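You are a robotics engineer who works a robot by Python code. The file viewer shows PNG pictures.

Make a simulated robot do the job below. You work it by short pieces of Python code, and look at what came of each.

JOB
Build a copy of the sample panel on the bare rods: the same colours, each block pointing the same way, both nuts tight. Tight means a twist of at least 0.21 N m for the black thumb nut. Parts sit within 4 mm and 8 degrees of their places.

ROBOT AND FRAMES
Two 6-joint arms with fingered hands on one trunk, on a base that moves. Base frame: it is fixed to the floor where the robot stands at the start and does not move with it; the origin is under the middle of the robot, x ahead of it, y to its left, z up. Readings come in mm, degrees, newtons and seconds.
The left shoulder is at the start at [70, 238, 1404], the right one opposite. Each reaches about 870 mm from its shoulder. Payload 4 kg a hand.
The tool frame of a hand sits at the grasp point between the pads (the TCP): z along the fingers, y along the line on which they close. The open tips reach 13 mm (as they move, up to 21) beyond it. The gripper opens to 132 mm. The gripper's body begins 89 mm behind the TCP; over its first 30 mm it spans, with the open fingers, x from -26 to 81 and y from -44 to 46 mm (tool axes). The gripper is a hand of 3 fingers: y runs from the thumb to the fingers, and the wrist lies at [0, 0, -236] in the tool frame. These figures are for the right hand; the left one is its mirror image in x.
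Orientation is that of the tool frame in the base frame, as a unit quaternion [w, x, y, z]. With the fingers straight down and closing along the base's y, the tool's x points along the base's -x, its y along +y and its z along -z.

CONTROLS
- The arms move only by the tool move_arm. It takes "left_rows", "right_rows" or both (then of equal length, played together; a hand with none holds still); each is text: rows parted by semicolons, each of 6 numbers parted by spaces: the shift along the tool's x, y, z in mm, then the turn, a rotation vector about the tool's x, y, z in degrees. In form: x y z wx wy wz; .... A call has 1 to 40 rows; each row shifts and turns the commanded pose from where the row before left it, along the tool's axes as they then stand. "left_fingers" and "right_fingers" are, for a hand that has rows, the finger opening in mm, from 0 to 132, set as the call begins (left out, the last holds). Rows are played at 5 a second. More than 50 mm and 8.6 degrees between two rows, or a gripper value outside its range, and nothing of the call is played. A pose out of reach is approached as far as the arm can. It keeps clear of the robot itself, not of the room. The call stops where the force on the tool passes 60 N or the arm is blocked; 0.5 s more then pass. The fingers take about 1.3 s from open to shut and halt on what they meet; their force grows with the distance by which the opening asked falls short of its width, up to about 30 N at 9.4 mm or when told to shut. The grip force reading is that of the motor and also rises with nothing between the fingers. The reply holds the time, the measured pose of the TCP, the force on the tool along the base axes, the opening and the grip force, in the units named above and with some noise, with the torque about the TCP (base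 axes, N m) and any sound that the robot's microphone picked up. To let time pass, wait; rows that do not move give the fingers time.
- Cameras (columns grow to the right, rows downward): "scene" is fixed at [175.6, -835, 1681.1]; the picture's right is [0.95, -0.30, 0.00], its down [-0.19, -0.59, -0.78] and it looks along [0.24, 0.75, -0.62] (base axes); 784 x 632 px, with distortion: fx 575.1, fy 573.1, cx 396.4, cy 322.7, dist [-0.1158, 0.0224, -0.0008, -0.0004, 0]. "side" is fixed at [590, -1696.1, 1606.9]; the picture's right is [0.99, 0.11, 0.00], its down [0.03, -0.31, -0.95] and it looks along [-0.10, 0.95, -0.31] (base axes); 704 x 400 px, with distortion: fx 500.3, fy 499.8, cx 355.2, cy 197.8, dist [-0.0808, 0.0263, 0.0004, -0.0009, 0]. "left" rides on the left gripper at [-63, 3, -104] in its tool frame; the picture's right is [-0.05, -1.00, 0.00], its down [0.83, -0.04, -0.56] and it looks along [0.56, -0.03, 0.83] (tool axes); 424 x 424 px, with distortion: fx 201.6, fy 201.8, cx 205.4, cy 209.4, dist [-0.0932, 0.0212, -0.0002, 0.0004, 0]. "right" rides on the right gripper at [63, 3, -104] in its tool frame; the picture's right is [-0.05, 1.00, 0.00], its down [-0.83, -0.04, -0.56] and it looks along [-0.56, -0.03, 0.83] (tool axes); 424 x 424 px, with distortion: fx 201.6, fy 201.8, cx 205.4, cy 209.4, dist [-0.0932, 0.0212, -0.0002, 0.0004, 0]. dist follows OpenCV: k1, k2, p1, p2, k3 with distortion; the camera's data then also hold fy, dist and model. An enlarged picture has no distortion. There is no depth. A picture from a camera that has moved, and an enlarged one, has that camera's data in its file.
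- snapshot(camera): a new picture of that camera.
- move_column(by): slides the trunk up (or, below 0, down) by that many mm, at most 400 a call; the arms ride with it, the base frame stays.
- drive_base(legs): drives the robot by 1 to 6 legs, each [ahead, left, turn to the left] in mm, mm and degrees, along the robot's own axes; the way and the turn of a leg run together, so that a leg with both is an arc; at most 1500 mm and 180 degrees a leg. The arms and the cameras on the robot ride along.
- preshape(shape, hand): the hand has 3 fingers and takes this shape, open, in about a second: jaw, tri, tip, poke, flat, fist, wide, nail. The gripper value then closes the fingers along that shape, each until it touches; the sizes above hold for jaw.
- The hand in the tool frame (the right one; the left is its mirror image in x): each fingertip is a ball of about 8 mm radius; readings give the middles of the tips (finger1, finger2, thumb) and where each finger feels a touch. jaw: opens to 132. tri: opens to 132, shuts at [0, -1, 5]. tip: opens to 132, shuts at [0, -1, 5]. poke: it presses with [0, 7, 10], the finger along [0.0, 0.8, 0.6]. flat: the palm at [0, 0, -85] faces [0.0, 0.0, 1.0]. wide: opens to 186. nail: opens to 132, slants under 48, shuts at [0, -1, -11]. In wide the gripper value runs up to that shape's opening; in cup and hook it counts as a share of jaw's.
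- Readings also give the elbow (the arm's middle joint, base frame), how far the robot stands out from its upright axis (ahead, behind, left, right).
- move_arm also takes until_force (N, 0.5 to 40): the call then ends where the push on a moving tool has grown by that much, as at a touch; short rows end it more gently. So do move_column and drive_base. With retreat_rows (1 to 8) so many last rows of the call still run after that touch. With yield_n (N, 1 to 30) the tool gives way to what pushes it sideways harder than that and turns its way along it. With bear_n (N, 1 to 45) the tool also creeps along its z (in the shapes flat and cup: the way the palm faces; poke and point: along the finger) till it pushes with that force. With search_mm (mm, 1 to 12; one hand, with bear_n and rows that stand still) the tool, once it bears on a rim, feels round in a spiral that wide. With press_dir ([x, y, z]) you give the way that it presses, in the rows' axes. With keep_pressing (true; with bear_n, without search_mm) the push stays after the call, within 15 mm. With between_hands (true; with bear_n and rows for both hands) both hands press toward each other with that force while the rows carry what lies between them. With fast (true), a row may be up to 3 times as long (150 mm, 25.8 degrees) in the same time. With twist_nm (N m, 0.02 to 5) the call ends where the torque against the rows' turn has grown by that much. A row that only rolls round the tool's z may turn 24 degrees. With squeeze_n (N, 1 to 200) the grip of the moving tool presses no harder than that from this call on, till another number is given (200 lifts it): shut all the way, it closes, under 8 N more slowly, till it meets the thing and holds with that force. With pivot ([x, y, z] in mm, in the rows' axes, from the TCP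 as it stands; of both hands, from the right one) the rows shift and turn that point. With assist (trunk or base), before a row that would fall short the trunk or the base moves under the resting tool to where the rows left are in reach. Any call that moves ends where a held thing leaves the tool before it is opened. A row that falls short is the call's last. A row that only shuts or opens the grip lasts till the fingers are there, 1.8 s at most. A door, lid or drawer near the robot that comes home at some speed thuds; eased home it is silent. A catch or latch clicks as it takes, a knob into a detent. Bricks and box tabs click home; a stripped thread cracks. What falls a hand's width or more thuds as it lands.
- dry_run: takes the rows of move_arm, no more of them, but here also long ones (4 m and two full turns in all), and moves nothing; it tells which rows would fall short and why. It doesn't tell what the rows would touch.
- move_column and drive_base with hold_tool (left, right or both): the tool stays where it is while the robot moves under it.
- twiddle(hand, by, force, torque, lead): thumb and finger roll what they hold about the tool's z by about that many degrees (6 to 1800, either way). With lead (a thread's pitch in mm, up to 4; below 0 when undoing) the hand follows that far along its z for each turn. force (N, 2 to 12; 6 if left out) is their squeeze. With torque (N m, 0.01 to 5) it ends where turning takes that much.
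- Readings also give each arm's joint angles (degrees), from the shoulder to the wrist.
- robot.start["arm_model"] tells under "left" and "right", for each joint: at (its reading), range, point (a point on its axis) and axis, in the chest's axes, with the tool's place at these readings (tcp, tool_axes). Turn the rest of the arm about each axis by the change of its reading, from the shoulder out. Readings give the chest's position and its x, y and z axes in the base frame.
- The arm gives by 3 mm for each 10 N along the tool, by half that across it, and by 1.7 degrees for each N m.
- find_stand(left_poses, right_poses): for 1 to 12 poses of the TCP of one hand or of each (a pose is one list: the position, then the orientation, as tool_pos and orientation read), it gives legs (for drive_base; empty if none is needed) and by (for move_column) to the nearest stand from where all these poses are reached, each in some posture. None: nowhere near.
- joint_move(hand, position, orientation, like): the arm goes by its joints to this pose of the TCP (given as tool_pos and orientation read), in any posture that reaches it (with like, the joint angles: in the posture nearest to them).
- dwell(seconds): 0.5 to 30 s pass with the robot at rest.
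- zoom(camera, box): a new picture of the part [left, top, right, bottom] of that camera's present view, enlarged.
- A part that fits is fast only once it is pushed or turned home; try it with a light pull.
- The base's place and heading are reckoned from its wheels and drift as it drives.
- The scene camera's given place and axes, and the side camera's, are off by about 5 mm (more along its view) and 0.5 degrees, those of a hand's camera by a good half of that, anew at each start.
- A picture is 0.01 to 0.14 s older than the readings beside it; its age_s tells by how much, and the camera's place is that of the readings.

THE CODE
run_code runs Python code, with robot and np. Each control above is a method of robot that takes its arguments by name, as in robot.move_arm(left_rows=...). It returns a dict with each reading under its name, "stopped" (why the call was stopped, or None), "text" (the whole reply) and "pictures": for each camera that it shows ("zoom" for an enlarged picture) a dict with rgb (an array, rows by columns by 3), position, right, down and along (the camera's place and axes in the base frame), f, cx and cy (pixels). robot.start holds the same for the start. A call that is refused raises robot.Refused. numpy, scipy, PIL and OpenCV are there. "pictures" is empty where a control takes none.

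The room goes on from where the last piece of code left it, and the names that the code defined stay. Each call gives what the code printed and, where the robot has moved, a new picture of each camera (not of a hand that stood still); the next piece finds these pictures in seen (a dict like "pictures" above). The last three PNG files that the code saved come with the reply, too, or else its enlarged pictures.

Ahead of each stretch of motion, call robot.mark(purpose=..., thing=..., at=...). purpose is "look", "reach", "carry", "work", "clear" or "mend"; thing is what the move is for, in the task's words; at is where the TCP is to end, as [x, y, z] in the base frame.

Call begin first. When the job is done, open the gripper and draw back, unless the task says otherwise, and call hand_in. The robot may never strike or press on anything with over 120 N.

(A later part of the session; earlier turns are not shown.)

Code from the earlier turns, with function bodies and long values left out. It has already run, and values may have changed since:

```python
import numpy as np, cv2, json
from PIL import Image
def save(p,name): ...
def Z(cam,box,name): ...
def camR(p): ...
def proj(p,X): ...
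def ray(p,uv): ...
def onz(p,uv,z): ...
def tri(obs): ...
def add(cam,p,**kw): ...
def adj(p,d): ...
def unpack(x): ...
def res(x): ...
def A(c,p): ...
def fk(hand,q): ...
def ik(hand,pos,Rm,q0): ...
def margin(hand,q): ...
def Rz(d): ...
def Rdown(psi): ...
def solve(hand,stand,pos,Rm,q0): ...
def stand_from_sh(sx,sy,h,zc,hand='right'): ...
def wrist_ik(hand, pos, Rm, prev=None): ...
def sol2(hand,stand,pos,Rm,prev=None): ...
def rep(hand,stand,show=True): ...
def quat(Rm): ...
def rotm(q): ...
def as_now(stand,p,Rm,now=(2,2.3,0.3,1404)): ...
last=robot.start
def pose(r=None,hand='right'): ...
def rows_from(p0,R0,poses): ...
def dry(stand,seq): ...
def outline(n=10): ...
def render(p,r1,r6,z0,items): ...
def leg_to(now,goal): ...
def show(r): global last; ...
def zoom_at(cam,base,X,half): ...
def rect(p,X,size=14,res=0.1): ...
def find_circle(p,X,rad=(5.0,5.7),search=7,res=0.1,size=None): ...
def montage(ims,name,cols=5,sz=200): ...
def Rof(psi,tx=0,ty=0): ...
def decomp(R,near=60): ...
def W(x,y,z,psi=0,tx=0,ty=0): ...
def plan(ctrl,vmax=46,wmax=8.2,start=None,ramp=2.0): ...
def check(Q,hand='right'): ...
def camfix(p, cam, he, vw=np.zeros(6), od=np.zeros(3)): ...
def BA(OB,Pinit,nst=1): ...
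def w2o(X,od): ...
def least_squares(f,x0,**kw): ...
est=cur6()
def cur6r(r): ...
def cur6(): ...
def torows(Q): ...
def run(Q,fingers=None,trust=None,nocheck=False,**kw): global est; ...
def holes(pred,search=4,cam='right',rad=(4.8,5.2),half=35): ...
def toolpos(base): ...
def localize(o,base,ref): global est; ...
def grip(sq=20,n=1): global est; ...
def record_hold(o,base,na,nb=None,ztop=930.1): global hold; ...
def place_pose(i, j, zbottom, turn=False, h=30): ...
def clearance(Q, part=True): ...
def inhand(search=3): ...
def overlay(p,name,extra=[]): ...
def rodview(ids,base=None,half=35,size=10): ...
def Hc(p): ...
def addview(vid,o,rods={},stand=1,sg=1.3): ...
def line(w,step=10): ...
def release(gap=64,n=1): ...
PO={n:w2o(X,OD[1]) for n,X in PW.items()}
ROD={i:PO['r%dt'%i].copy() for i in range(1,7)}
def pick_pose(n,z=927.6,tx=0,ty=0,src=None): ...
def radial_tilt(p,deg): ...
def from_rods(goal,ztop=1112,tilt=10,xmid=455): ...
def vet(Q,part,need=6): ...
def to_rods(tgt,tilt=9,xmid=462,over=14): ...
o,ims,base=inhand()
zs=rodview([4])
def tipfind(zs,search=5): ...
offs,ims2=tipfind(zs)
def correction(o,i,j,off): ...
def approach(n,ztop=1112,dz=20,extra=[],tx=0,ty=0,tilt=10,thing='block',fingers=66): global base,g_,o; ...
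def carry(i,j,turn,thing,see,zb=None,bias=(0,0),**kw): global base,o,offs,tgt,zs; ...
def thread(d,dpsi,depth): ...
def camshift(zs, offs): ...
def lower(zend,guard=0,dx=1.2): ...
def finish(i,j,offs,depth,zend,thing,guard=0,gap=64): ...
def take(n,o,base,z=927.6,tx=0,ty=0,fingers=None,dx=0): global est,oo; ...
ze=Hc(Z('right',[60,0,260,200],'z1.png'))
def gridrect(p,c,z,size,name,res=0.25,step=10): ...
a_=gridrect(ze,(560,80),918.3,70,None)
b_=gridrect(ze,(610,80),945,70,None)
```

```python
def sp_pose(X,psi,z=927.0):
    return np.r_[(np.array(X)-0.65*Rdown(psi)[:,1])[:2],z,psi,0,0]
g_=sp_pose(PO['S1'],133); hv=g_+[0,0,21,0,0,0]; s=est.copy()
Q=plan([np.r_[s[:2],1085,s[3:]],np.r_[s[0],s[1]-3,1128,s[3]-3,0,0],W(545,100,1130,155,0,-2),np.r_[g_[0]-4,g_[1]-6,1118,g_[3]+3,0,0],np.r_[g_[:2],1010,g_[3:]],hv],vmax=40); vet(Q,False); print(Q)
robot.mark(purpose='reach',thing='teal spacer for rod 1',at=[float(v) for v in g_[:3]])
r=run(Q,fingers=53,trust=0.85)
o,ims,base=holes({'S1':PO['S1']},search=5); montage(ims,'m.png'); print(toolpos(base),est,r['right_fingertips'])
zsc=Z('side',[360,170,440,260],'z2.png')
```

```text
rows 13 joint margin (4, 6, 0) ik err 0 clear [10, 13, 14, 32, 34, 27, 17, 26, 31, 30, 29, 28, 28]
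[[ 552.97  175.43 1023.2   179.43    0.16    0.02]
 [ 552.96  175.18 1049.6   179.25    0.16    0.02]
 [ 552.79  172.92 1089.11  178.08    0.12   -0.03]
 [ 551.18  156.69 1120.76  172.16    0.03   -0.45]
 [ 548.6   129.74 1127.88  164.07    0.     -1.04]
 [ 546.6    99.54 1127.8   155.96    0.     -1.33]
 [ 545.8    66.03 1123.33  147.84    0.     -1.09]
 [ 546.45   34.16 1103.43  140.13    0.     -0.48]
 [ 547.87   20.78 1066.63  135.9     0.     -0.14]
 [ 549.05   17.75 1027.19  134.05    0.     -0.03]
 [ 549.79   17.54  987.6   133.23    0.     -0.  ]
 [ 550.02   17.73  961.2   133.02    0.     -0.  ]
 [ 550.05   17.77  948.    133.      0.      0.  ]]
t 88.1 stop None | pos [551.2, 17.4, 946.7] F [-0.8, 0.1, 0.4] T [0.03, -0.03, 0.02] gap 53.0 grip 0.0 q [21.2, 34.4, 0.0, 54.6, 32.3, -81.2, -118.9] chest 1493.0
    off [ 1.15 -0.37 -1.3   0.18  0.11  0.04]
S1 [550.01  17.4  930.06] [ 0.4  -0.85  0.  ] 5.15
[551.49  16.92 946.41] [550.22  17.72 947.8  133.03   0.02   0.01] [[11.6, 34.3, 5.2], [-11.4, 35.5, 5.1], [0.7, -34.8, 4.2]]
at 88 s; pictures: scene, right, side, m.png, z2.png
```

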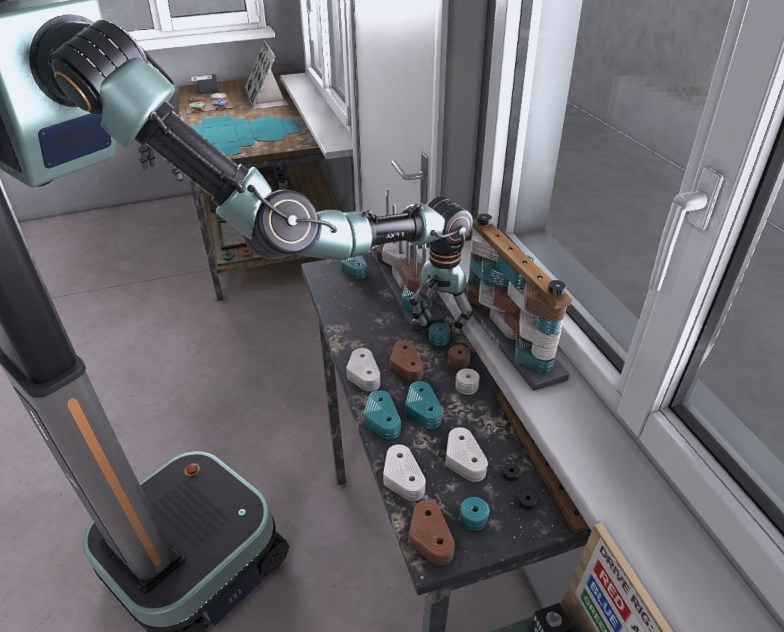

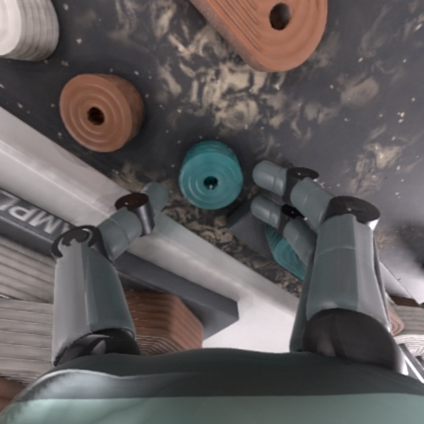

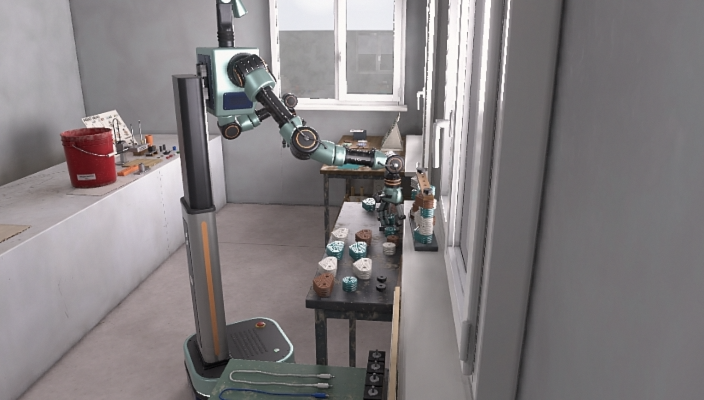

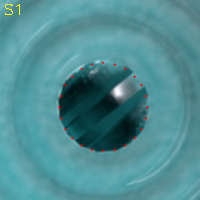

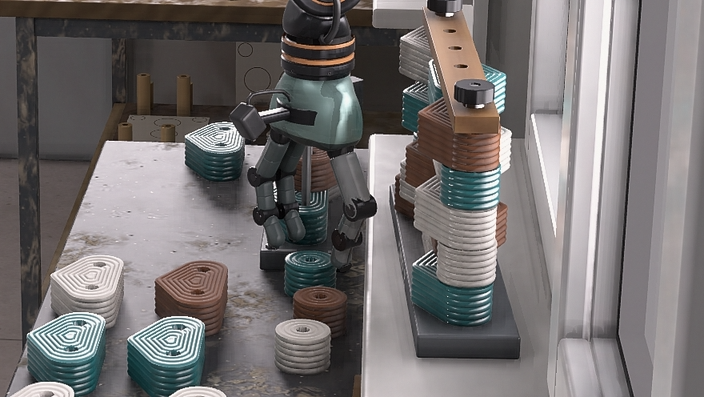

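```python
def take_sp(n,o,base,psi,z=927.0,fingers=50):
    global oo
    gp=sp_pose(o[n][0],psi,z); w=gp.copy(); w[:2]=est[:2]+gp[:2]-toolpos(base)[:2]; print('shift',w-est)
    m=w.copy(); m[2]=est[2]-4
    r=run(plan([m,w],vmax=8,ramp=1),until_force=5,trust=0.95,fingers=fingers); assert not r['stopped']
    r=grip(15); assert 33<r['right_finger_gap']<46
    oo,ims,b2=holes({n:o[n][0]},search=5); record_hold(oo,b2,n)
def sp_place(i,psi,zb):
    R=Rdown(psi); c=ROD[i].copy(); c[2]=zb+30; return np.r_[c-R@hold['a'],psi,0,0]
def hover_look(see):
    global o,zs,base,offs
    o,ims,base=inhand(); zs=rodview(see); offs,ims2=tipfind(zs); montage(ims+ims2,'m.png'); print(toolpos(base),est)
take_sp('S1',o,base,133)
tgt=sp_place(1,140,1103); s=est.copy(); print(tgt)
Q=plan([np.r_[s[:2],1000,s[3:]],W(s[0]-12,s[1]-4,1140,134,0,-2),W(528,130,1146,136,0,-3),tgt+[-4,-40,16,0,0,0],tgt+[0,0,12,0,0,0],tgt],vmax=42); vet(Q,True); print(Q)
robot.mark(purpose='carry',thing='teal spacer, course 2, rod 1',at=[542,353,1004])
r=run(Q,trust=0.95)
hover_look([2,3])
```

```text
shift [ -1.04   0.   -20.8   -0.03  -0.02  -0.01]
t 89.5 stop None | pos [550.7, 17.4, 926.1] F [-0.3, -0.5, 0.8] T [-0.01, 0.01, -0.02] gap 50.5 grip 0.1 q [22.4, 32.9, 0.0, 49.7, 31.0, -77.8, -120.6] chest 1492.4
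    off [ 1.52 -0.32 -0.9   0.18  0.11  0.04]
t 90.6 stop None | pos [550.6, 17.3, 925.9] F [0.5, 0.1, 0.0] T [-0.03, -0.01, -0.01] gap 38.2 grip 10.3 q [22.4, 32.9, 0.0, 49.7, 31.0, -77.8, -120.6] chest 1492.4
    right_touch [[9.4, 21.0, 5.5], [-9.2, 20.5, 4.8], [-0.4, -20.4, 4.2]]
[[11.6, 27.1, 4.0], [-12.3, 26.0, 5.1], [0.2, -26.8, 4.0]]
S1 [549.66  20.7  930.06] [-0.35  3.3   0.  ] 5.2
hold {'a': array([-0.34,  1.29, -3.09]), 'b': array([-0.34,  1.29, -3.09]), 'up': array([-0.,  0., -1.])}
[ 542.85  351.92 1129.91  140.      0.      0.  ]
rows 15 joint margin (-1, 6, 0) ik err 0 clear [29, 29, 30, 30, 28, 24, 13, 18, 37, 38, 36, 35, 20, 17, 19]
[[ 549.19   17.69  940.27  133.01    0.01   -0.01]
 [ 548.69   17.64  966.89  133.06    0.01   -0.09]
 [ 547.09   18.05 1006.8   133.2     0.     -0.35]
 [ 544.53   20.2  1046.59  133.44    0.     -0.77]
 [ 541.02   26.62 1085.81  133.81    0.     -1.32]
 [ 536.65   44.44 1120.81  134.37    0.     -1.96]
 [ 533.01   78.94 1139.46  135.12    0.     -2.4 ]
 [ 531.46  118.48 1144.32  135.89    0.     -2.44]
 [ 531.57  158.41 1145.28  136.69    0.     -2.19]
 [ 532.78  198.33 1145.66  137.52    0.     -1.76]
 [ 534.7   238.22 1145.66  138.33    0.     -1.23]
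 [ 537.12  278.09 1145.22  139.1     0.     -0.68]
 [ 539.97  317.9  1143.85  139.72    0.     -0.21]
 [ 542.11  343.98 1139.46  139.97    0.     -0.02]
 [ 542.85  351.92 1129.91  140.      0.      0.  ]]
t 94.3 stop None | pos [543.1, 352.1, 1128.6] F [-0.3, -0.3, -0.8] T [0.04, 0.01, 0.01] gap 36.7 grip 15.1 q [52.2, 1.5, 0.0, 51.7, 0.7, -103.6, -107.3] chest 1491.6
    right_touch [[8.6, 20.9, 5.0], [-9.3, 21.8, 4.9], [-0.2, -20.7, 4.0]]
    off [ 0.25  0.18 -1.31 -0.2  -0.06 -0.41]
a [ 541.87  353.74 1132.5 ] [-0.2 -0.1  0. ] 5.15
rod 2 [-0.27  0.05] 1.7
rod 3 [-0.12 -0.4 ] 1.7
[ 541.84  352.82 1129.01] [ 542.86  351.93 1129.85  139.99   -0.     -0.02]
at 94 s; pictures: scene, right, side, rods.png, m.png
```

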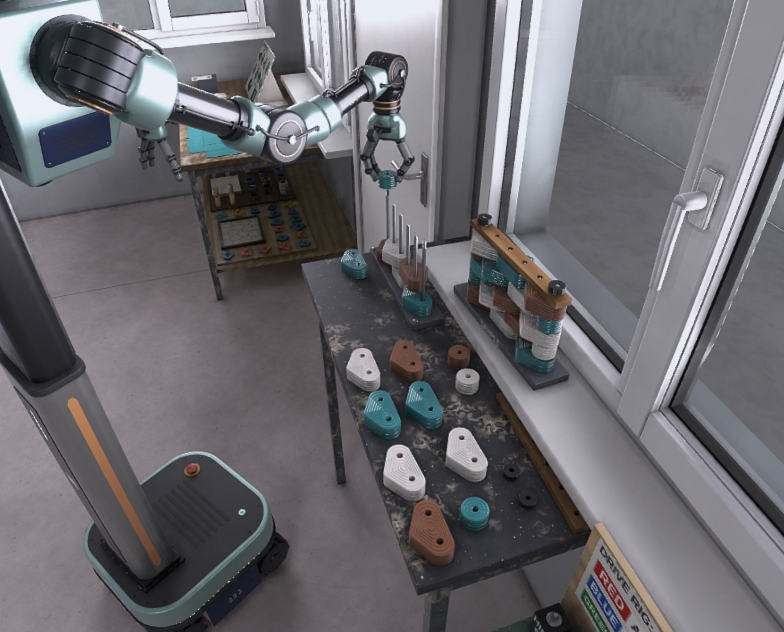

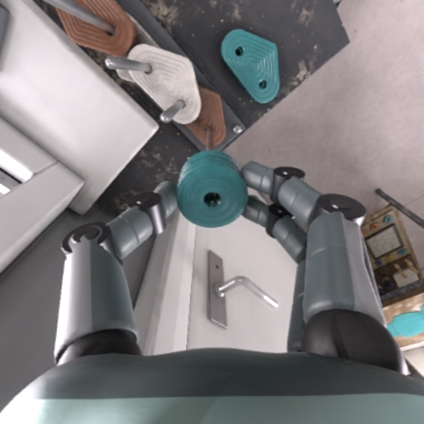

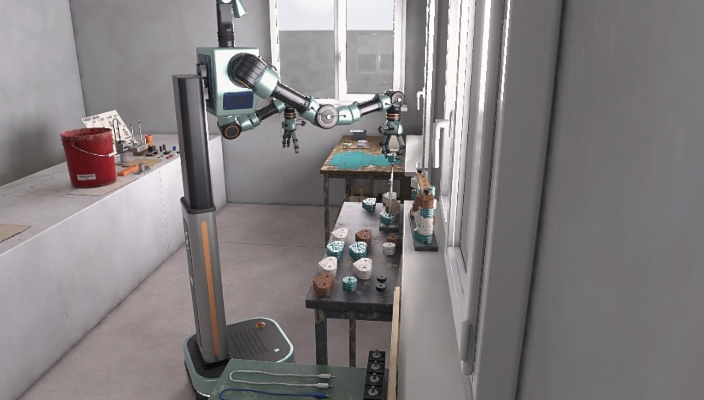

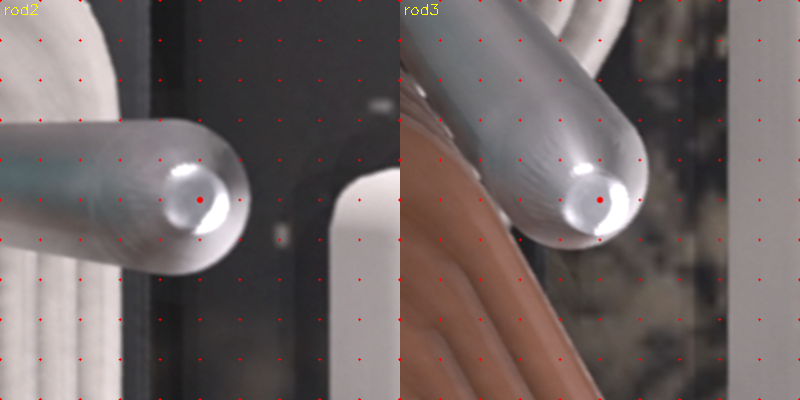

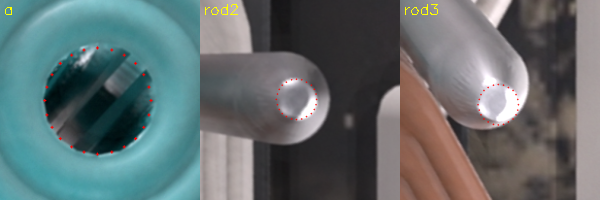

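```python
finish(1,1,{2:(-0.25,0.05),3:(-0.15,-0.2)},20,1004.5,'teal spacer, course 2',gap=53)
g_=sp_pose(PO['S3'],128); hv=g_+[0,0,21,0,0,0]; s=est.copy()
Q=plan([np.r_[s[:2],1085,s[3:]],np.r_[s[0]-2,s[1]-3,1132,s[3],0,0],W(520,220,1132,136,0,-3),W(515,40,1125,132,-2,-3),np.r_[g_[0]-12,g_[1],1040,g_[3],0,0],np.r_[g_[:2],990,g_[3:]],hv],vmax=44); vet(Q,False); print(Q); print(check(Q))
print(robot.dry_run(right_rows=torows(np.r_[Q,[g_]]))['text'])
```

```text
frame offset [-0.24 -0.04  0.13]
correction [-0.03 -0.77] 0
t 95.6 stop None | pos [543.4, 352.5, 1108.4] F [-0.4, -0.5, -0.6] T [-0.02, -0.01, 0.0] gap 36.7 grip 15.1 q [51.7, 1.4, 0.0, 49.0, 0.6, -100.4, -107.3] chest 1491.6
    right_touch [[9.1, 20.9, 4.5], [-8.9, 20.6, 4.0], [-0.1, -20.5, 4.1]]
    off [ 0.57  1.35 -1.45 -0.19 -0.11 -0.28]
t 97.3 stop None | pos [545.0, 352.2, 1008.8] F [-3.1, -2.0, 1.4] T [0.01, 0.05, -0.01] gap 36.7 grip 14.9 q [62.7, 1.3, 0.0, 8.8, 0.4, -71.3, -107.6] chest 1493.7
    right_touch [[10.3, 20.6, 5.1], [-9.3, 21.1, 5.2], [0.2, -21.2, 4.2]]
    off [ 0.97  1.05  4.3  -0.19 -0.05 -0.13]
t 99.2 stop None | pos [545.6, 354.0, 1007.3] F [0.1, -0.2, 0.3] T [-0.01, 0.01, 0.01] gap 52.5 grip 0.0 q [63.4, 1.3, 0.0, 7.4, 0.4, -70.5, -107.5] chest 1495.3
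[]
rows 18 joint margin (-72, 4, 0) ik err 0 clear [4, 21, 19, 17, 36, 37, 38, 27, 16, 28, 38, 66, 97, 126, 154, 168, 169, 169]
[[ 544.02  351.13 1018.63  139.99   -0.     -0.02]
 [ 543.89  350.8  1046.88  139.98   -0.     -0.02]
 [ 542.97  347.47 1089.08  139.9    -0.     -0.08]
 [ 538.25  324.3  1121.82  139.23   -0.     -0.58]
 [ 531.43  283.51 1130.16  138.     -0.04   -1.44]
 [ 525.89  241.51 1131.31  136.8    -0.17   -2.14]
 [ 521.85  199.33 1130.54  135.69   -0.42   -2.61]
 [ 519.32  157.06 1128.81  134.66   -0.74   -2.83]
 [ 518.19  114.85 1125.27  133.67   -1.06   -2.86]
 [ 518.42   72.94 1119.02  132.71   -1.28   -2.72]
 [ 520.06   31.74 1109.27  131.77   -1.33   -2.41]
 [ 523.05   -8.27 1095.65  130.85   -1.19   -1.96]
 [ 527.23  -46.72 1078.36  129.96   -0.91   -1.42]
 [ 532.63  -82.81 1056.87  129.11   -0.55   -0.83]
 [ 539.66 -113.45 1028.7   128.39   -0.2    -0.29]
 [ 546.77 -128.44  990.23  128.04   -0.02   -0.03]
 [ 548.92 -130.04  962.13  128.     -0.     -0.  ]
 [ 549.16 -130.09  948.    128.      0.      0.  ]]
[(-2, 4, 0), (-14, 4, 0), (-26, 4, 0), (-39, 4, 0), (-51, 4, 0), (-59, 4, 0), (-65, 4, 0), (-69, 4, 0), (-72, 4, 0), (-72, 4, 0), (-71, 4, 0), (-68, 4, 0), (-63, 4, 0), (-56, 4, 0), (-47, 4, 0), (-34, 4, 0), (-26, 4, 0), (-21, 4, 0)]
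every row is in reach
right fingertips at the last pose, as now bent (base frame): [[519.0, -109.0, 926.0], [538.0, -95.0, 926.0], [572.0, -157.0, 927.0]]
at 99 s; pictures: scene, right, side
```

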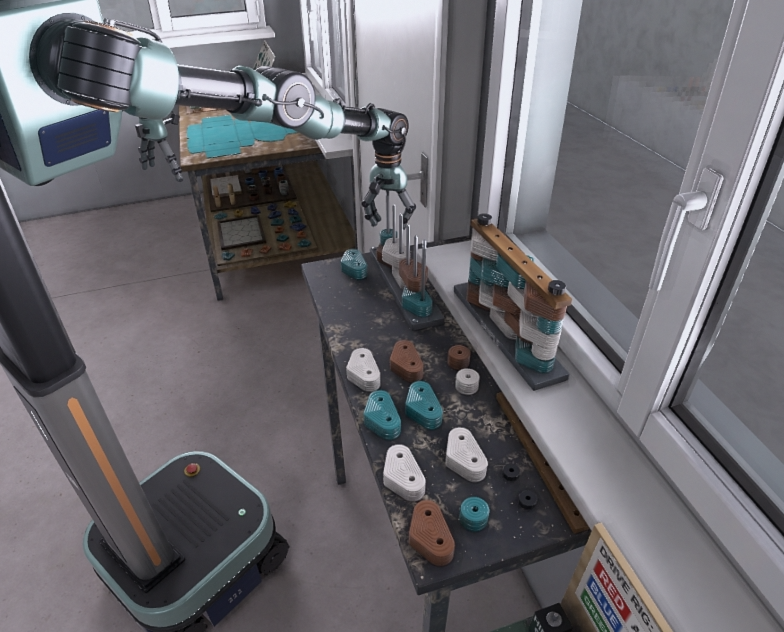

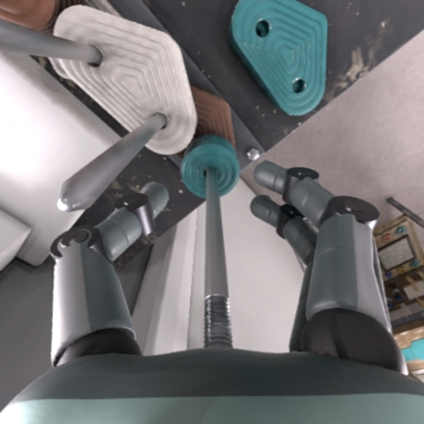

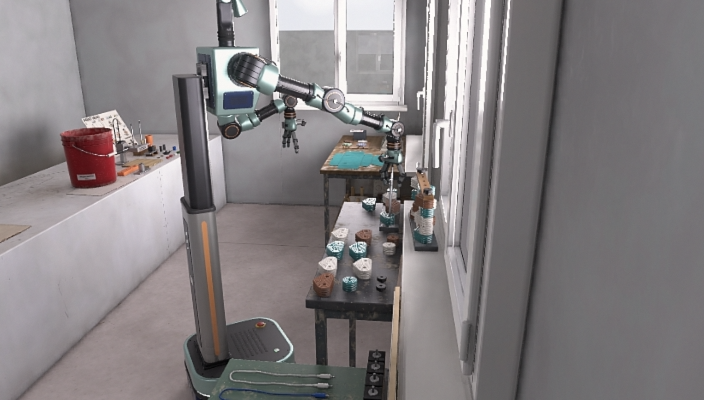

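```python
def check(Q,hand='right'):
    c=np.array(last['chest position']); Rc=np.array(last['chest axes']).T; q=np.array(last[hand+'_joint angles'],float); out=[]
    for w in Q:
        if q[3]<30: q[0]-=(30-q[3])/2; q[5]-=(30-q[3])/2; q[3]=30
        q,e=ik(hand,Rc.T@(w[:3]-c),Rc.T@Rof(*w[3:]),q); m=margin(hand,q); out.append((round(float(m.min())),int(m.argmin())+1,round(float(e))))
    return out
print(check(np.r_[Q,[g_]]))
robot.mark(purpose='reach',thing='white spacer for rod 6',at=[float(v) for v in g_[:3]])
r=run(Q,fingers=53,trust=0.85)
o,ims,base=holes({'S3':PO['S3'],'S2':PO['S2']},search=5); montage(ims,'m.png'); print(toolpos(base),est)
zsc=Z('side',[360,170,440,280],'z2.png')
```

```text
[(19, 4, 0), (25, 2, 0), (18, 6, 0), (10, 6, 0), (5, 6, 0), (2, 6, 0), (1, 6, 0), (1, 6, 0), (4, 6, 0), (8, 6, 0), (14, 6, 0), (20, 6, 0), (26, 6, 0), (30, 6, 0), (33, 6, 0), (37, 6, 0), (40, 6, 0), (39, 4, 0), (30, 4, 0)]
t 103.3 stop None | pos [551.1, -131.7, 951.3] F [-1.1, 0.5, -0.1] T [-0.02, 0.01, 0.0] gap 53.0 grip 0.1 q [17.0, 47.4, 0.0, 42.8, 47.3, -74.0, -128.7] chest 1493.8
    off [ 1.94 -1.61  3.3   0.17  0.18  0.18]
S3 [ 548.76 -130.33  930.04] [ 0.   -0.75  0.  ] 5.1
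S2 [560.26 -61.78 930.03] [ 0.1 -0.5  0. ] 5.15
[ 550.33 -130.41  951.09] [ 549.45 -130.33  948.5   128.03    0.03    0.03]
at 103 s; pictures: scene, right, side, m.png, z2.png
```

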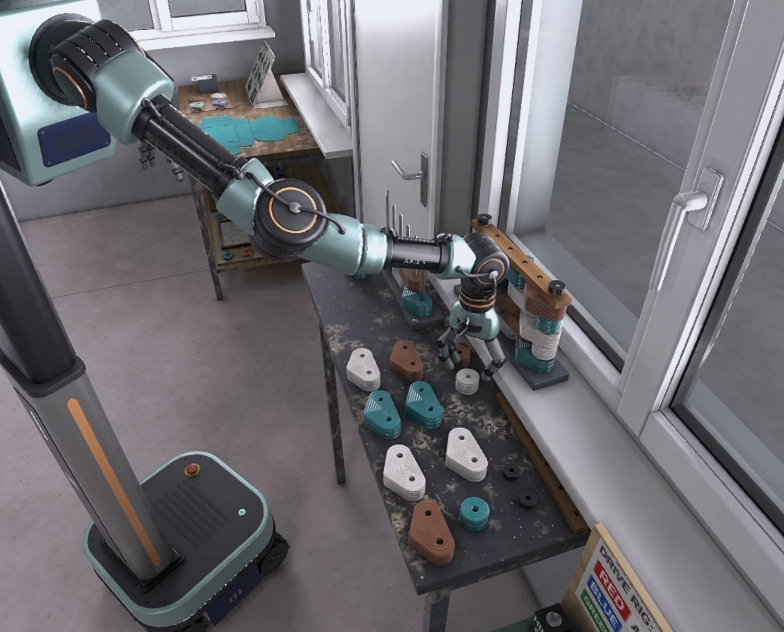

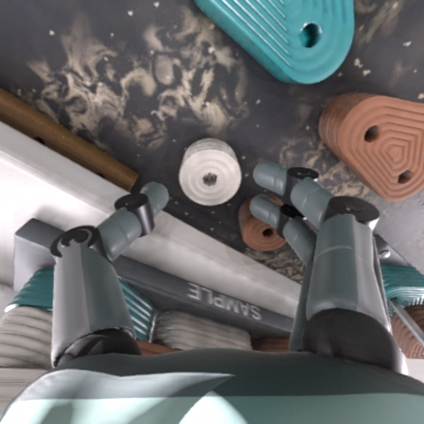

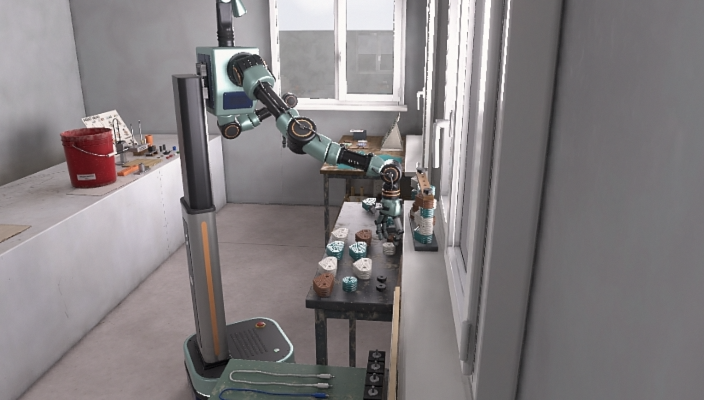

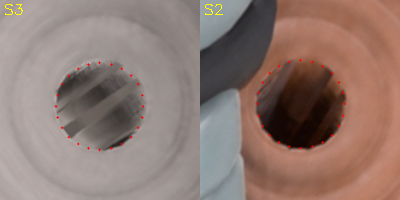

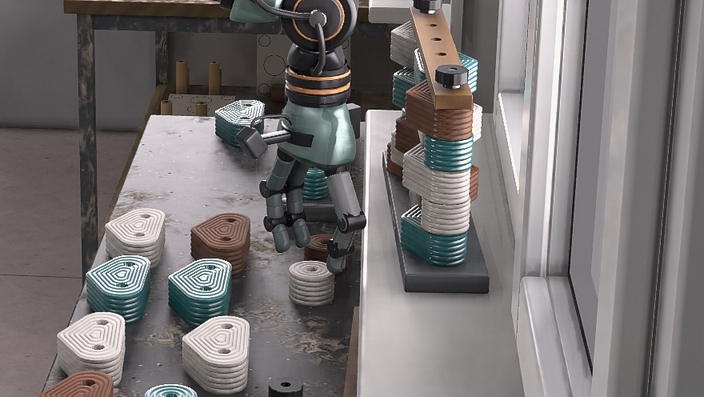

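```python
est[2]=951.6
take_sp('S3',o,base,128)
tgt=sp_place(6,20,1103); s=est.copy(); print(tgt)
Q=plan([np.r_[s[0]-2,s[1],995,s[3]-2,0,0],W(522,-60,1090,85,0,-3),W(528,50,1146,35,0,-3),tgt+[0,0,12,0,0,0],tgt],vmax=42); vet(Q,True); print(Q)
robot.mark(purpose='carry',thing='white spacer, course 2, rod 6',at=[542,103,1004])
r=run(Q,trust=0.95)
hover_look([5,4])
```

```text
shift [ -1.16  -0.44 -24.6   -0.03  -0.03  -0.03]
t 104.8 stop None | pos [548.1, -130.4, 927.1] F [0.3, 0.0, 0.4] T [-0.03, -0.01, 0.0] gap 50.3 grip 0.0 q [20.5, 44.9, 0.0, 35.5, 44.8, -70.3, -132.1] chest 1493.8
    off [-0.19  0.37  0.1   0.17  0.22  0.07]
t 106.1 stop None | pos [548.1, -130.4, 926.8] F [0.8, 0.2, 0.4] T [-0.03, -0.01, 0.03] gap 37.9 grip 15.5 q [20.5, 44.9, 0.0, 35.5, 44.8, -70.2, -132.1] chest 1493.8
    right_touch [[8.7, 20.8, 4.4], [-9.6, 20.7, 4.9], [0.3, -20.4, 4.0]]
[[11.6, 25.7, 4.3], [-12.1, 25.9, 5.3], [-0.2, -27.0, 4.6]]
S3 [ 547.51 -128.53  930.04] [-1.25  1.8   0.  ] 5.05
hold {'a': array([-0.3 ,  1.2 , -2.21]), 'b': array([-0.3 ,  1.2 , -2.21]), 'up': array([-0.,  0., -1.])}
[ 540.84  102.91 1130.79   20.      0.      0.  ]
rows 16 joint margin (3, 6, 0) ik err 0 clear [169, 164, 149, 133, 118, 104, 94, 79, 65, 54, 44, 34, 27, 14, 17, 19]
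[[ 547.73 -130.25  940.83  127.33    0.01   -0.02]
 [ 545.75 -126.17  968.13  124.35    0.01   -0.18]
 [ 541.37 -113.67 1004.3   116.66    0.     -0.66]
 [ 537.32  -99.56 1029.32  108.56    0.     -1.15]
 [ 533.75  -84.9  1048.95  100.46    0.     -1.61]
 [ 530.73  -69.77 1065.56   92.36    0.     -2.01]
 [ 528.39  -54.15 1080.26   84.25    0.     -2.35]
 [ 526.85  -37.96 1093.55   76.14    0.     -2.61]
 [ 526.13  -21.13 1105.47   68.03    0.     -2.76]
 [ 526.21   -3.58 1116.03   59.92    0.     -2.81]
 [ 527.12   14.84 1125.15   51.8     0.     -2.73]
 [ 528.92   34.4  1132.71   43.7     0.     -2.47]
 [ 531.74   55.55 1138.4    35.6     0.     -1.96]
 [ 535.74   78.77 1141.21   27.53    0.     -1.14]
 [ 539.17   95.6  1139.08   22.17    0.     -0.38]
 [ 540.84  102.91 1130.79   20.      0.      0.  ]]
t 109.8 stop None | pos [539.9, 104.2, 1129.9] F [-0.1, -0.1, -1.0] T [0.0, 0.01, 0.01] gap 37.8 grip 15.3 q [26.8, 34.9, 0.0, 84.3, 33.4, -111.7, 10.3] chest 1493.6
    right_touch [[9.7, 20.5, 4.6], [-9.1, 20.9, 5.2], [0.1, -21.0, 4.3]]
    off [-0.94  1.29 -0.89 -0.21  0.12 -0.23]
a [ 541.83  104.67 1134.52] [ 0.05 -0.25  0.  ] 5.1
rod 5 [ 1.   -0.72] 1.75
rod 4 [0.85 0.1 ] 1.35
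[ 540.34  105.08 1132.1 ] [ 540.79  102.98 1130.74   19.99    0.01   -0.01]
at 110 s; pictures: scene, right, side, rods.png, m.png
```

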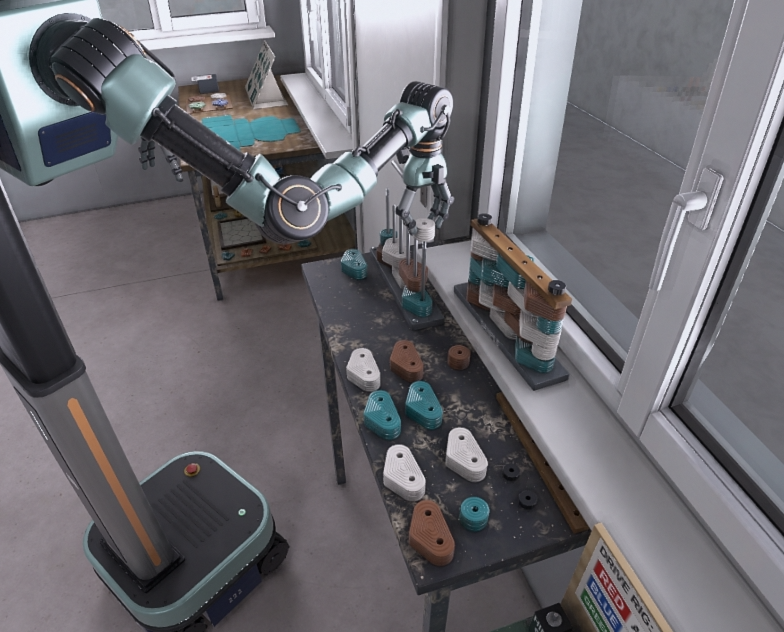

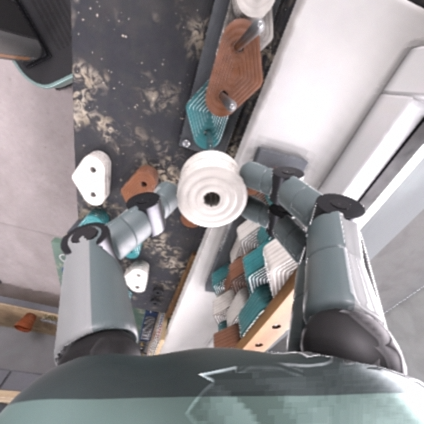

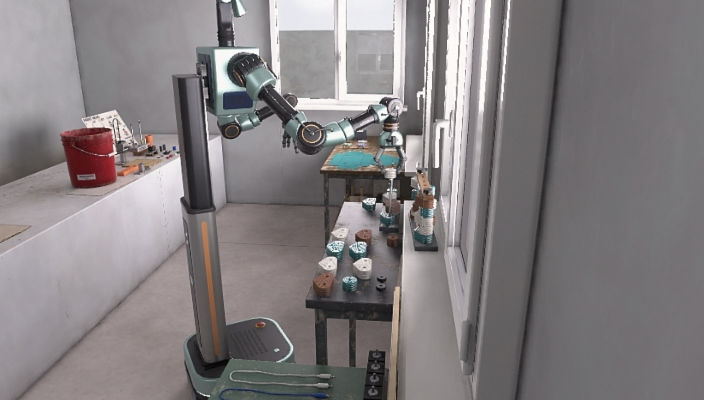

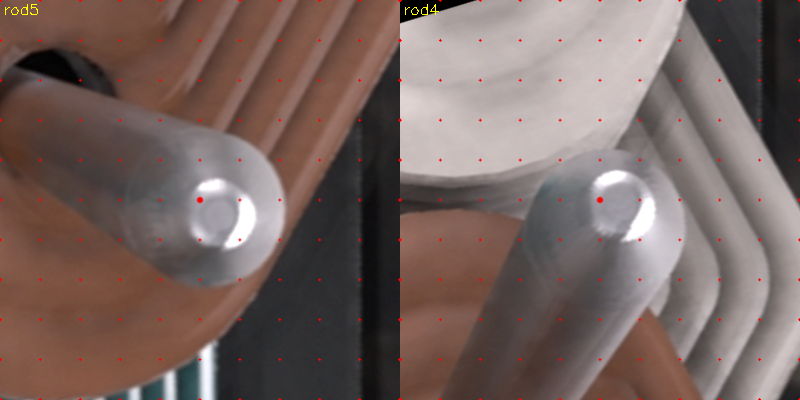

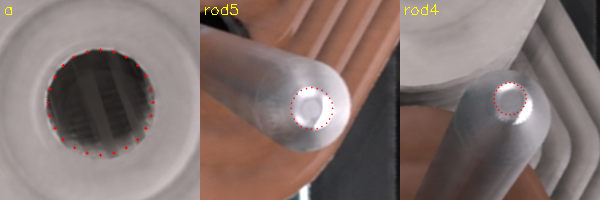

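```python
finish(6,6,{5:(1.0,-0.72),4:(1.05,-0.3)},20,1004.5,'white spacer, course 2',gap=53)
approach('A4',ztop=1118,thing='white block for course 3',extra=['B4a'],fingers=64)
zsc=Z('scene',[355,210,455,330],'z2.png')
```

```text
frame offset [ 0.99 -0.54  0.23]
correction [ 1.23 -2.16] 0
t 111.1 stop None | pos [541.7, 101.0, 1110.6] F [0.1, 0.0, -0.6] T [0.05, 0.03, 0.0] gap 37.8 grip 15.1 q [25.6, 34.5, 0.0, 82.4, 32.6, -108.8, 9.2] chest 1493.6
    right_touch [[9.2, 21.0, 5.5], [-9.2, 21.4, 5.0], [-0.1, -20.3, 3.1]]
    off [-0.33  0.19 -0.14 -0.2   0.05 -0.31]
t 113.0 stop None | pos [541.9, 102.3, 1005.5] F [-3.2, 0.0, 2.6] T [0.02, 0.04, -0.01] gap 37.9 grip 14.7 q [23.2, 28.7, 0.0, 68.3, 26.2, -93.6, 3.5] chest 1493.6
    right_touch [[8.8, 21.4, 4.8], [-9.2, 21.0, 4.4], [-0.4, -21.6, 4.3]]
    off [-1.33  1.49  1.   -0.2   0.12 -0.21]
t 115.2 stop None | pos [543.4, 101.6, 1005.6] F [0.3, -0.7, 1.8] T [0.05, 0.0, 0.02] gap 52.5 grip 0.1 q [23.2, 28.7, 0.0, 68.5, 26.2, -93.5, 3.6] chest 1493.5
[]
[366.48 -36.7  927.6   -0.01   0.     0.  ]
rows 12 joint margin (7, 6, 0) ik err 0 clear [3, 22, 20, 8, 21, 50, 80, 109, 126, 137, 142, 142]
t 118.1 stop None | pos [367.8, -37.9, 947.4] F [-0.5, -0.5, -0.2] T [0.03, 0.0, 0.0] gap 63.3 grip 0.1 q [-28.2, 55.5, 0.0, 100.6, 51.5, -68.1, 42.9] chest 1495.0
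    off [ 1.32 -1.2  -0.2   0.18 -0.    0.16]
A4a [375.19 -14.16 930.05] [-0.3  -2.45  0.  ] 5.05
A4b [375.12 -64.25 930.02] [-0.35 -2.55  0.  ] 5.0
B4a [462.66 -16.74 930.06] [ 0.25 -2.5   0.  ] 5.0
[367.27 -37.6  948.4 ] [366.68 -36.88 947.57   0.01  -0.     0.02]
at 118 s; pictures: scene, right, side, m.png, z2.png
```

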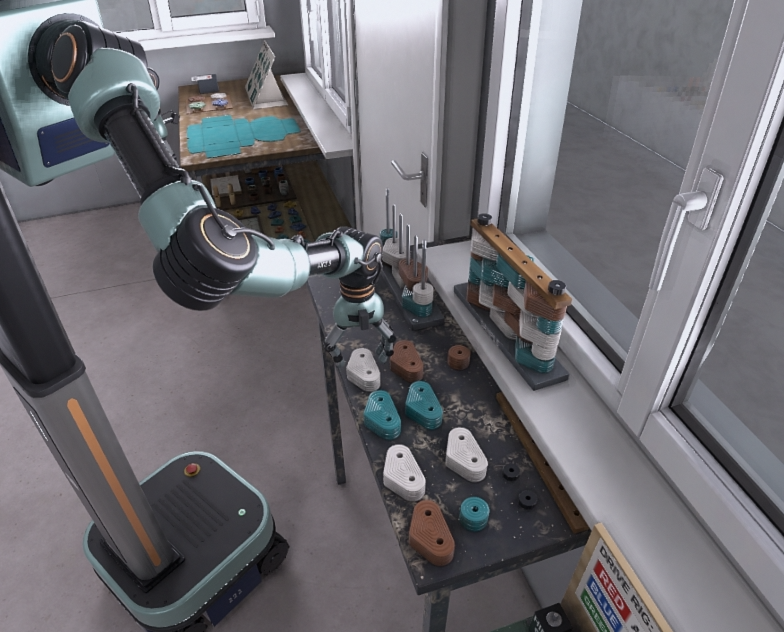

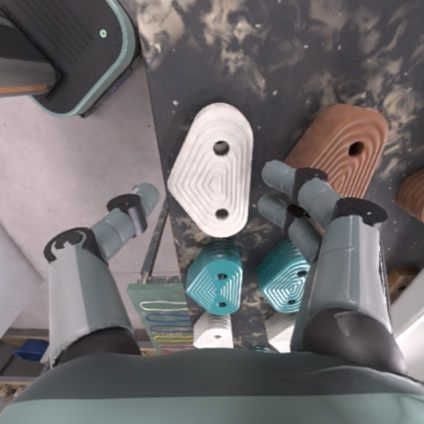

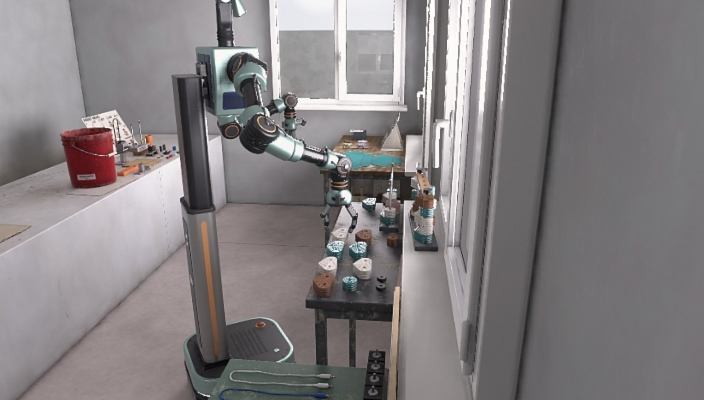

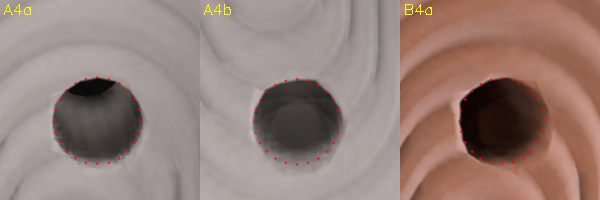

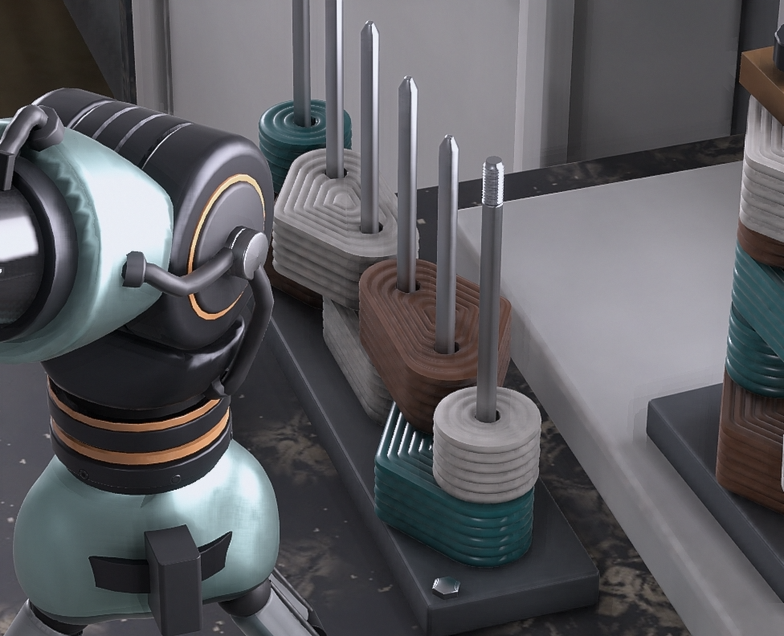

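```python
def lower(zend,guard=0,dx=0.5):
    w=est.copy(); w[0]+=dx*min(1,(est[2]-zend)/85); w[2]=zend+guard; r=None
    if est[2]-w[2]>2: r=run(plan([w],vmax=24,ramp=1.5),trust=1)
    if guard: w[2]=zend-3; r=run(line(w,4),until_force=4,trust=1)
    return r
take('A4',o,base,z=926.5)
carry(5,6,False,'white block, course 3, rods 5-6',[4],bias=(-0.5,-2),over=8)
```

```text
shift [ -1.11  -1.59 -21.07  -0.08   0.    -0.02]
t 119.5 stop None | pos [365.8, -37.6, 926.6] F [-0.7, -0.2, -0.7] T [0.02, 0.04, 0.01] gap 63.3 grip 0.0 q [-25.7, 50.1, 0.0, 96.7, 47.9, -68.7, 39.0] chest 1495.0
    off [ 0.24  0.87  0.1   0.23 -0.    0.16]
t 120.5 stop None | pos [365.8, -37.7, 926.4] F [-0.7, 0.8, 0.5] T [-0.01, 0.0, 0.02] gap 52.3 grip 20.0 q [-25.7, 50.1, 0.0, 96.7, 48.0, -68.6, 39.1] chest 1494.9
    right_touch [[11.7, 29.0, 4.6], [-11.9, 28.9, 4.6], [-0.8, -29.2, 3.5]]
[[11.9, 35.0, 5.1], [-12.0, 35.6, 4.6], [-0.8, -35.3, 4.5]]
A4a [375.34 -13.01 930.05] [0.15 1.15 0.  ] 5.0
A4b [375.42 -62.8  930.02] [0.3  1.45 0.  ] 4.95
hold {'a': array([24.73,  8.98, -4.81]), 'b': array([-25.06,   8.98,  -4.62]), 'up': array([-0., -0., -1.])}
[ 532.63  126.2  1128.     -0.     -0.2     0.01]
rows 11 joint margin (2, 6, 0) ik err 0 clear [143, 139, 128, 117, 100, 74, 54, 36, 21, 15, 19]
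t 123.2 stop None | pos [535.6, 127.5, 1127.1] F [0.2, -0.3, -1.6] T [-0.02, 0.02, 0.01] gap 52.2 grip 20.2 q [28.2, 30.7, 0.0, 84.1, 29.1, -113.2, 30.4] chest 1494.9
    right_touch [[11.3, 29.4, 5.3], [-12.2, 28.4, 4.6], [-0.2, -29.3, 3.8]]
    off [ 2.97  1.3  -0.9   0.   -0.04  0.07]
a [ 542.29  151.96 1132.86] [ 0.05 -0.45  0.  ] 5.05
b [ 542.4   102.46 1133.13] [ 0.2  -0.15  0.  ] 4.8
rod 4 [-1.08 -1.15] 1.7
[ 533.48  128.23 1127.92] [ 532.77  126.26 1127.96   -0.     -0.2     0.01]
at 123 s; pictures: scene, right, side, rods.png, m.png
```

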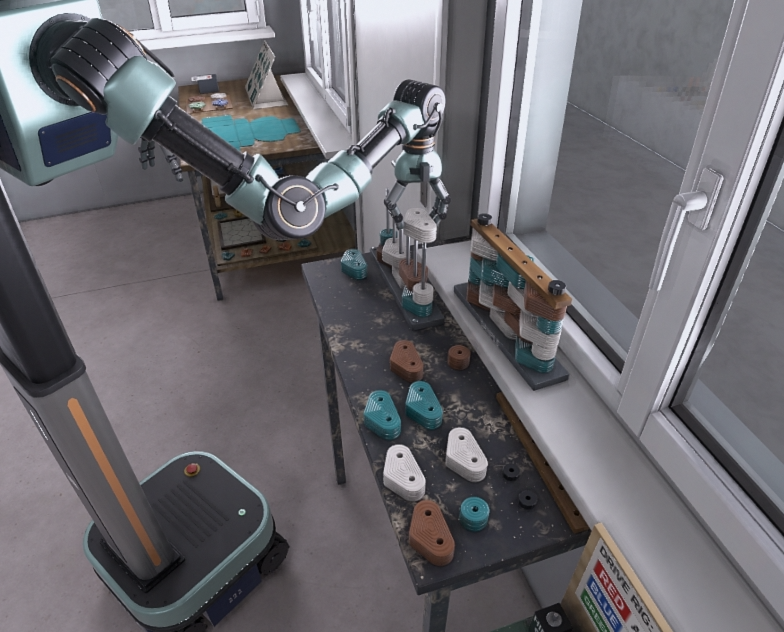

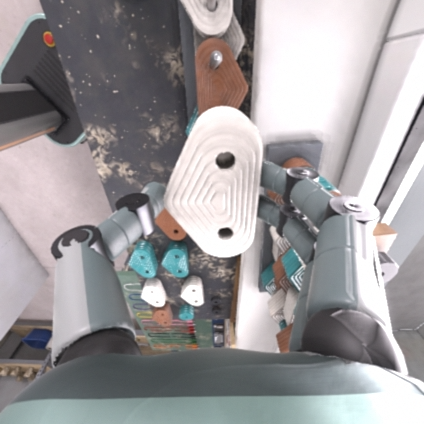

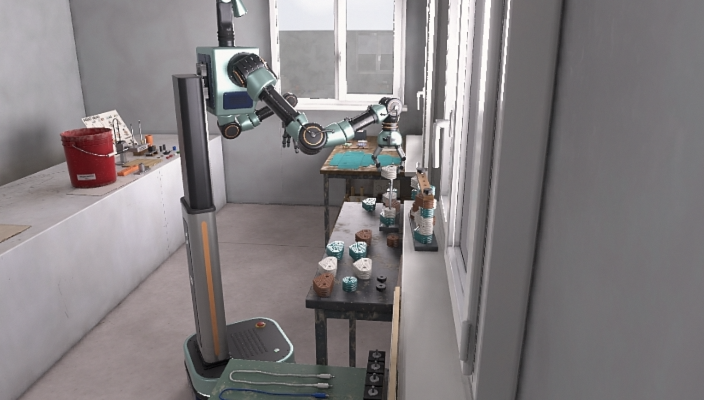

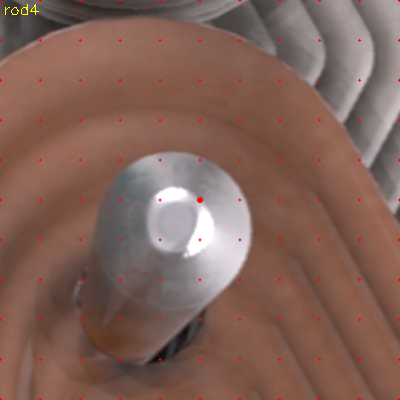

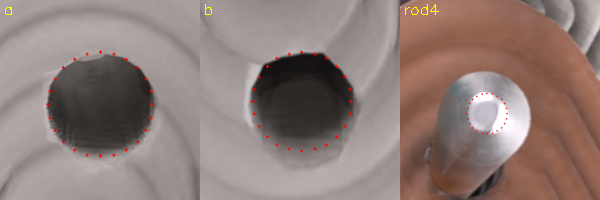

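```python
finish(5,6,{4:(-1.08,-1.25)},36,1005,'white block, course 3')
approach('B4',ztop=1120,thing='brown block for course 3',fingers=68)
print({k:v[0]-PO[k] for k,v in o.items()})
assert all(np.linalg.norm(v[0]-PO[k])<5 for k,v in o.items()) and abs(np.linalg.norm(o['B4a'][0]-o['B4b'][0])-50)<1
take('B4',o,base,z=926.8)
carry(3,4,False,'brown block, course 3, rods 3-4',[2,6],zb=1088,bias=(-0.5,-1),over=22,xmid=455)
```

```text
frame offset [-1.08 -1.25 -0.  ]
correction [-1.32 -0.42] -0.13
t 125.2 stop None | pos [532.5, 127.0, 1091.8] F [1.0, 0.9, -2.0] T [-0.02, 0.04, 0.0] gap 52.2 grip 19.7 q [25.4, 29.6, 0.0, 82.0, 27.7, -108.3, 29.5] chest 1494.9
    right_touch [[12.1, 29.1, 5.0], [-12.2, 29.2, 5.2], [-1.6, -29.2, 4.2]]
    off [ 1.04  1.16 -0.16  0.05 -0.04 -0.09]
t 126.8 stop None | pos [531.8, 126.2, 1003.8] F [2.4, -0.5, -1.1] T [-0.01, 0.0, -0.06] gap 52.0 grip 20.0 q [22.9, 25.4, 0.0, 70.9, 23.1, -95.5, 25.7] chest 1494.6
    right_touch [[11.7, 29.4, 4.9], [-12.0, 29.4, 4.1], [-0.3, -29.1, 4.5]]
    off [-0.16  0.36 -1.2  -0.03 -0.04 -0.09]
t 128.0 stop None | pos [530.9, 126.7, 1004.3] F [-0.4, 0.6, -0.6] T [-0.02, 0.01, -0.02] gap 63.4 grip 0.0 q [22.8, 25.4, 0.0, 71.0, 23.1, -95.4, 25.7] chest 1495.4
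[]
[452.92 -39.05 927.6   -1.14   0.     0.  ]
rows 12 joint margin (5, 6, 0) ik err 0 clear [6, 14, 12, 6, 14, 35, 58, 71, 65, 71, 75, 75]
t 131.0 stop None | pos [453.0, -38.0, 947.0] F [0.0, -0.4, -0.2] T [0.01, -0.03, -0.01] gap 67.1 grip 0.0 q [-8.8, 47.8, 0.0, 82.9, 48.7, -76.1, 29.3] chest 1494.3
    off [ 0.08  1.05 -0.6   0.16  0.08 -0.24]
B4a [461.86 -15.89 930.06] [-0.55 -1.65  0.  ] 5.1
B4b [460.87 -66.17 930.03] [-0.55 -1.95  0.  ] 5.1
[451.34 -38.21 947.38] [452.93 -38.89 947.51  -1.11   0.01  -0.04]
{'B4a': array([-0.55, -1.65,  0.  ]), 'B4b': array([-0.55, -1.95,  0.  ])}
shift [  1.03  -2.64 -20.71  -0.02  -0.01   0.04]
t 132.5 stop None | pos [454.9, -40.9, 926.7] F [0.3, 0.5, -0.1] T [0.0, 0.0, 0.03] gap 67.1 grip 0.0 q [-6.9, 44.9, 0.0, 78.5, 46.4, -74.7, 26.3] chest 1494.3
    off [ 0.94  0.64 -0.1   0.16  0.16 -0.33]
t 133.9 stop None | pos [454.5, -41.1, 926.3] F [-1.0, -0.5, -0.3] T [-0.01, -0.02, 0.03] gap 52.4 grip 19.9 q [-6.9, 44.9, 0.0, 78.5, 46.4, -74.7, 26.4] chest 1494.3
    right_touch [[11.7, 28.1, 4.9], [-10.8, 27.7, 4.9], [-0.2, -29.7, 3.9]]
[[12.2, 33.5, 4.7], [-11.5, 32.9, 5.2], [0.0, -36.6, 4.9]]
B4a [463.51 -16.34 930.06] [ 1.65 -0.45  0.  ] 5.15
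B4b [462.27 -67.07 930.03] [ 1.4 -0.9  0. ] 5.1
hold {'a': array([24.66,  8.18, -1.78]), 'b': array([-26.09,   7.84,  -1.55]), 'up': array([-0.,  0., -1.])}
[ 533.57  227.64 1116.3     0.38   -0.23   -0.25]
rows 13 joint margin (0, 6, 0) ik err 0 clear [76, 72, 60, 53, 55, 33, 23, 29, 39, 33, 28, 23, 19]
t 137.0 stop None | pos [532.8, 228.1, 1116.9] F [-0.5, -0.2, -1.5] T [-0.04, 0.02, 0.0] gap 52.0 grip 20.1 q [36.3, 14.9, 0.0, 75.7, 12.5, -112.0, 29.4] chest 1495.0
    right_touch [[11.8, 28.2, 4.8], [-11.4, 27.9, 4.5], [0.6, -30.7, 4.2]]
    off [-0.77  0.46  0.6  -0.22 -0.18 -0.16]
a [ 541.3   254.38 1119.79] [0.25 0.1  0.  ] 5.15
b [ 541.01  203.68 1119.9 ] [0.2  0.15 0.  ] 5.1
rod 2 [0.1  0.05] 1.65
rod 6 [-0.12 -1.35] 3.0
[ 532.96  229.85 1117.95] [ 533.54  227.67 1116.33    0.37   -0.24   -0.25]
at 137 s; pictures: scene, right, side, rods.png, m.png
```

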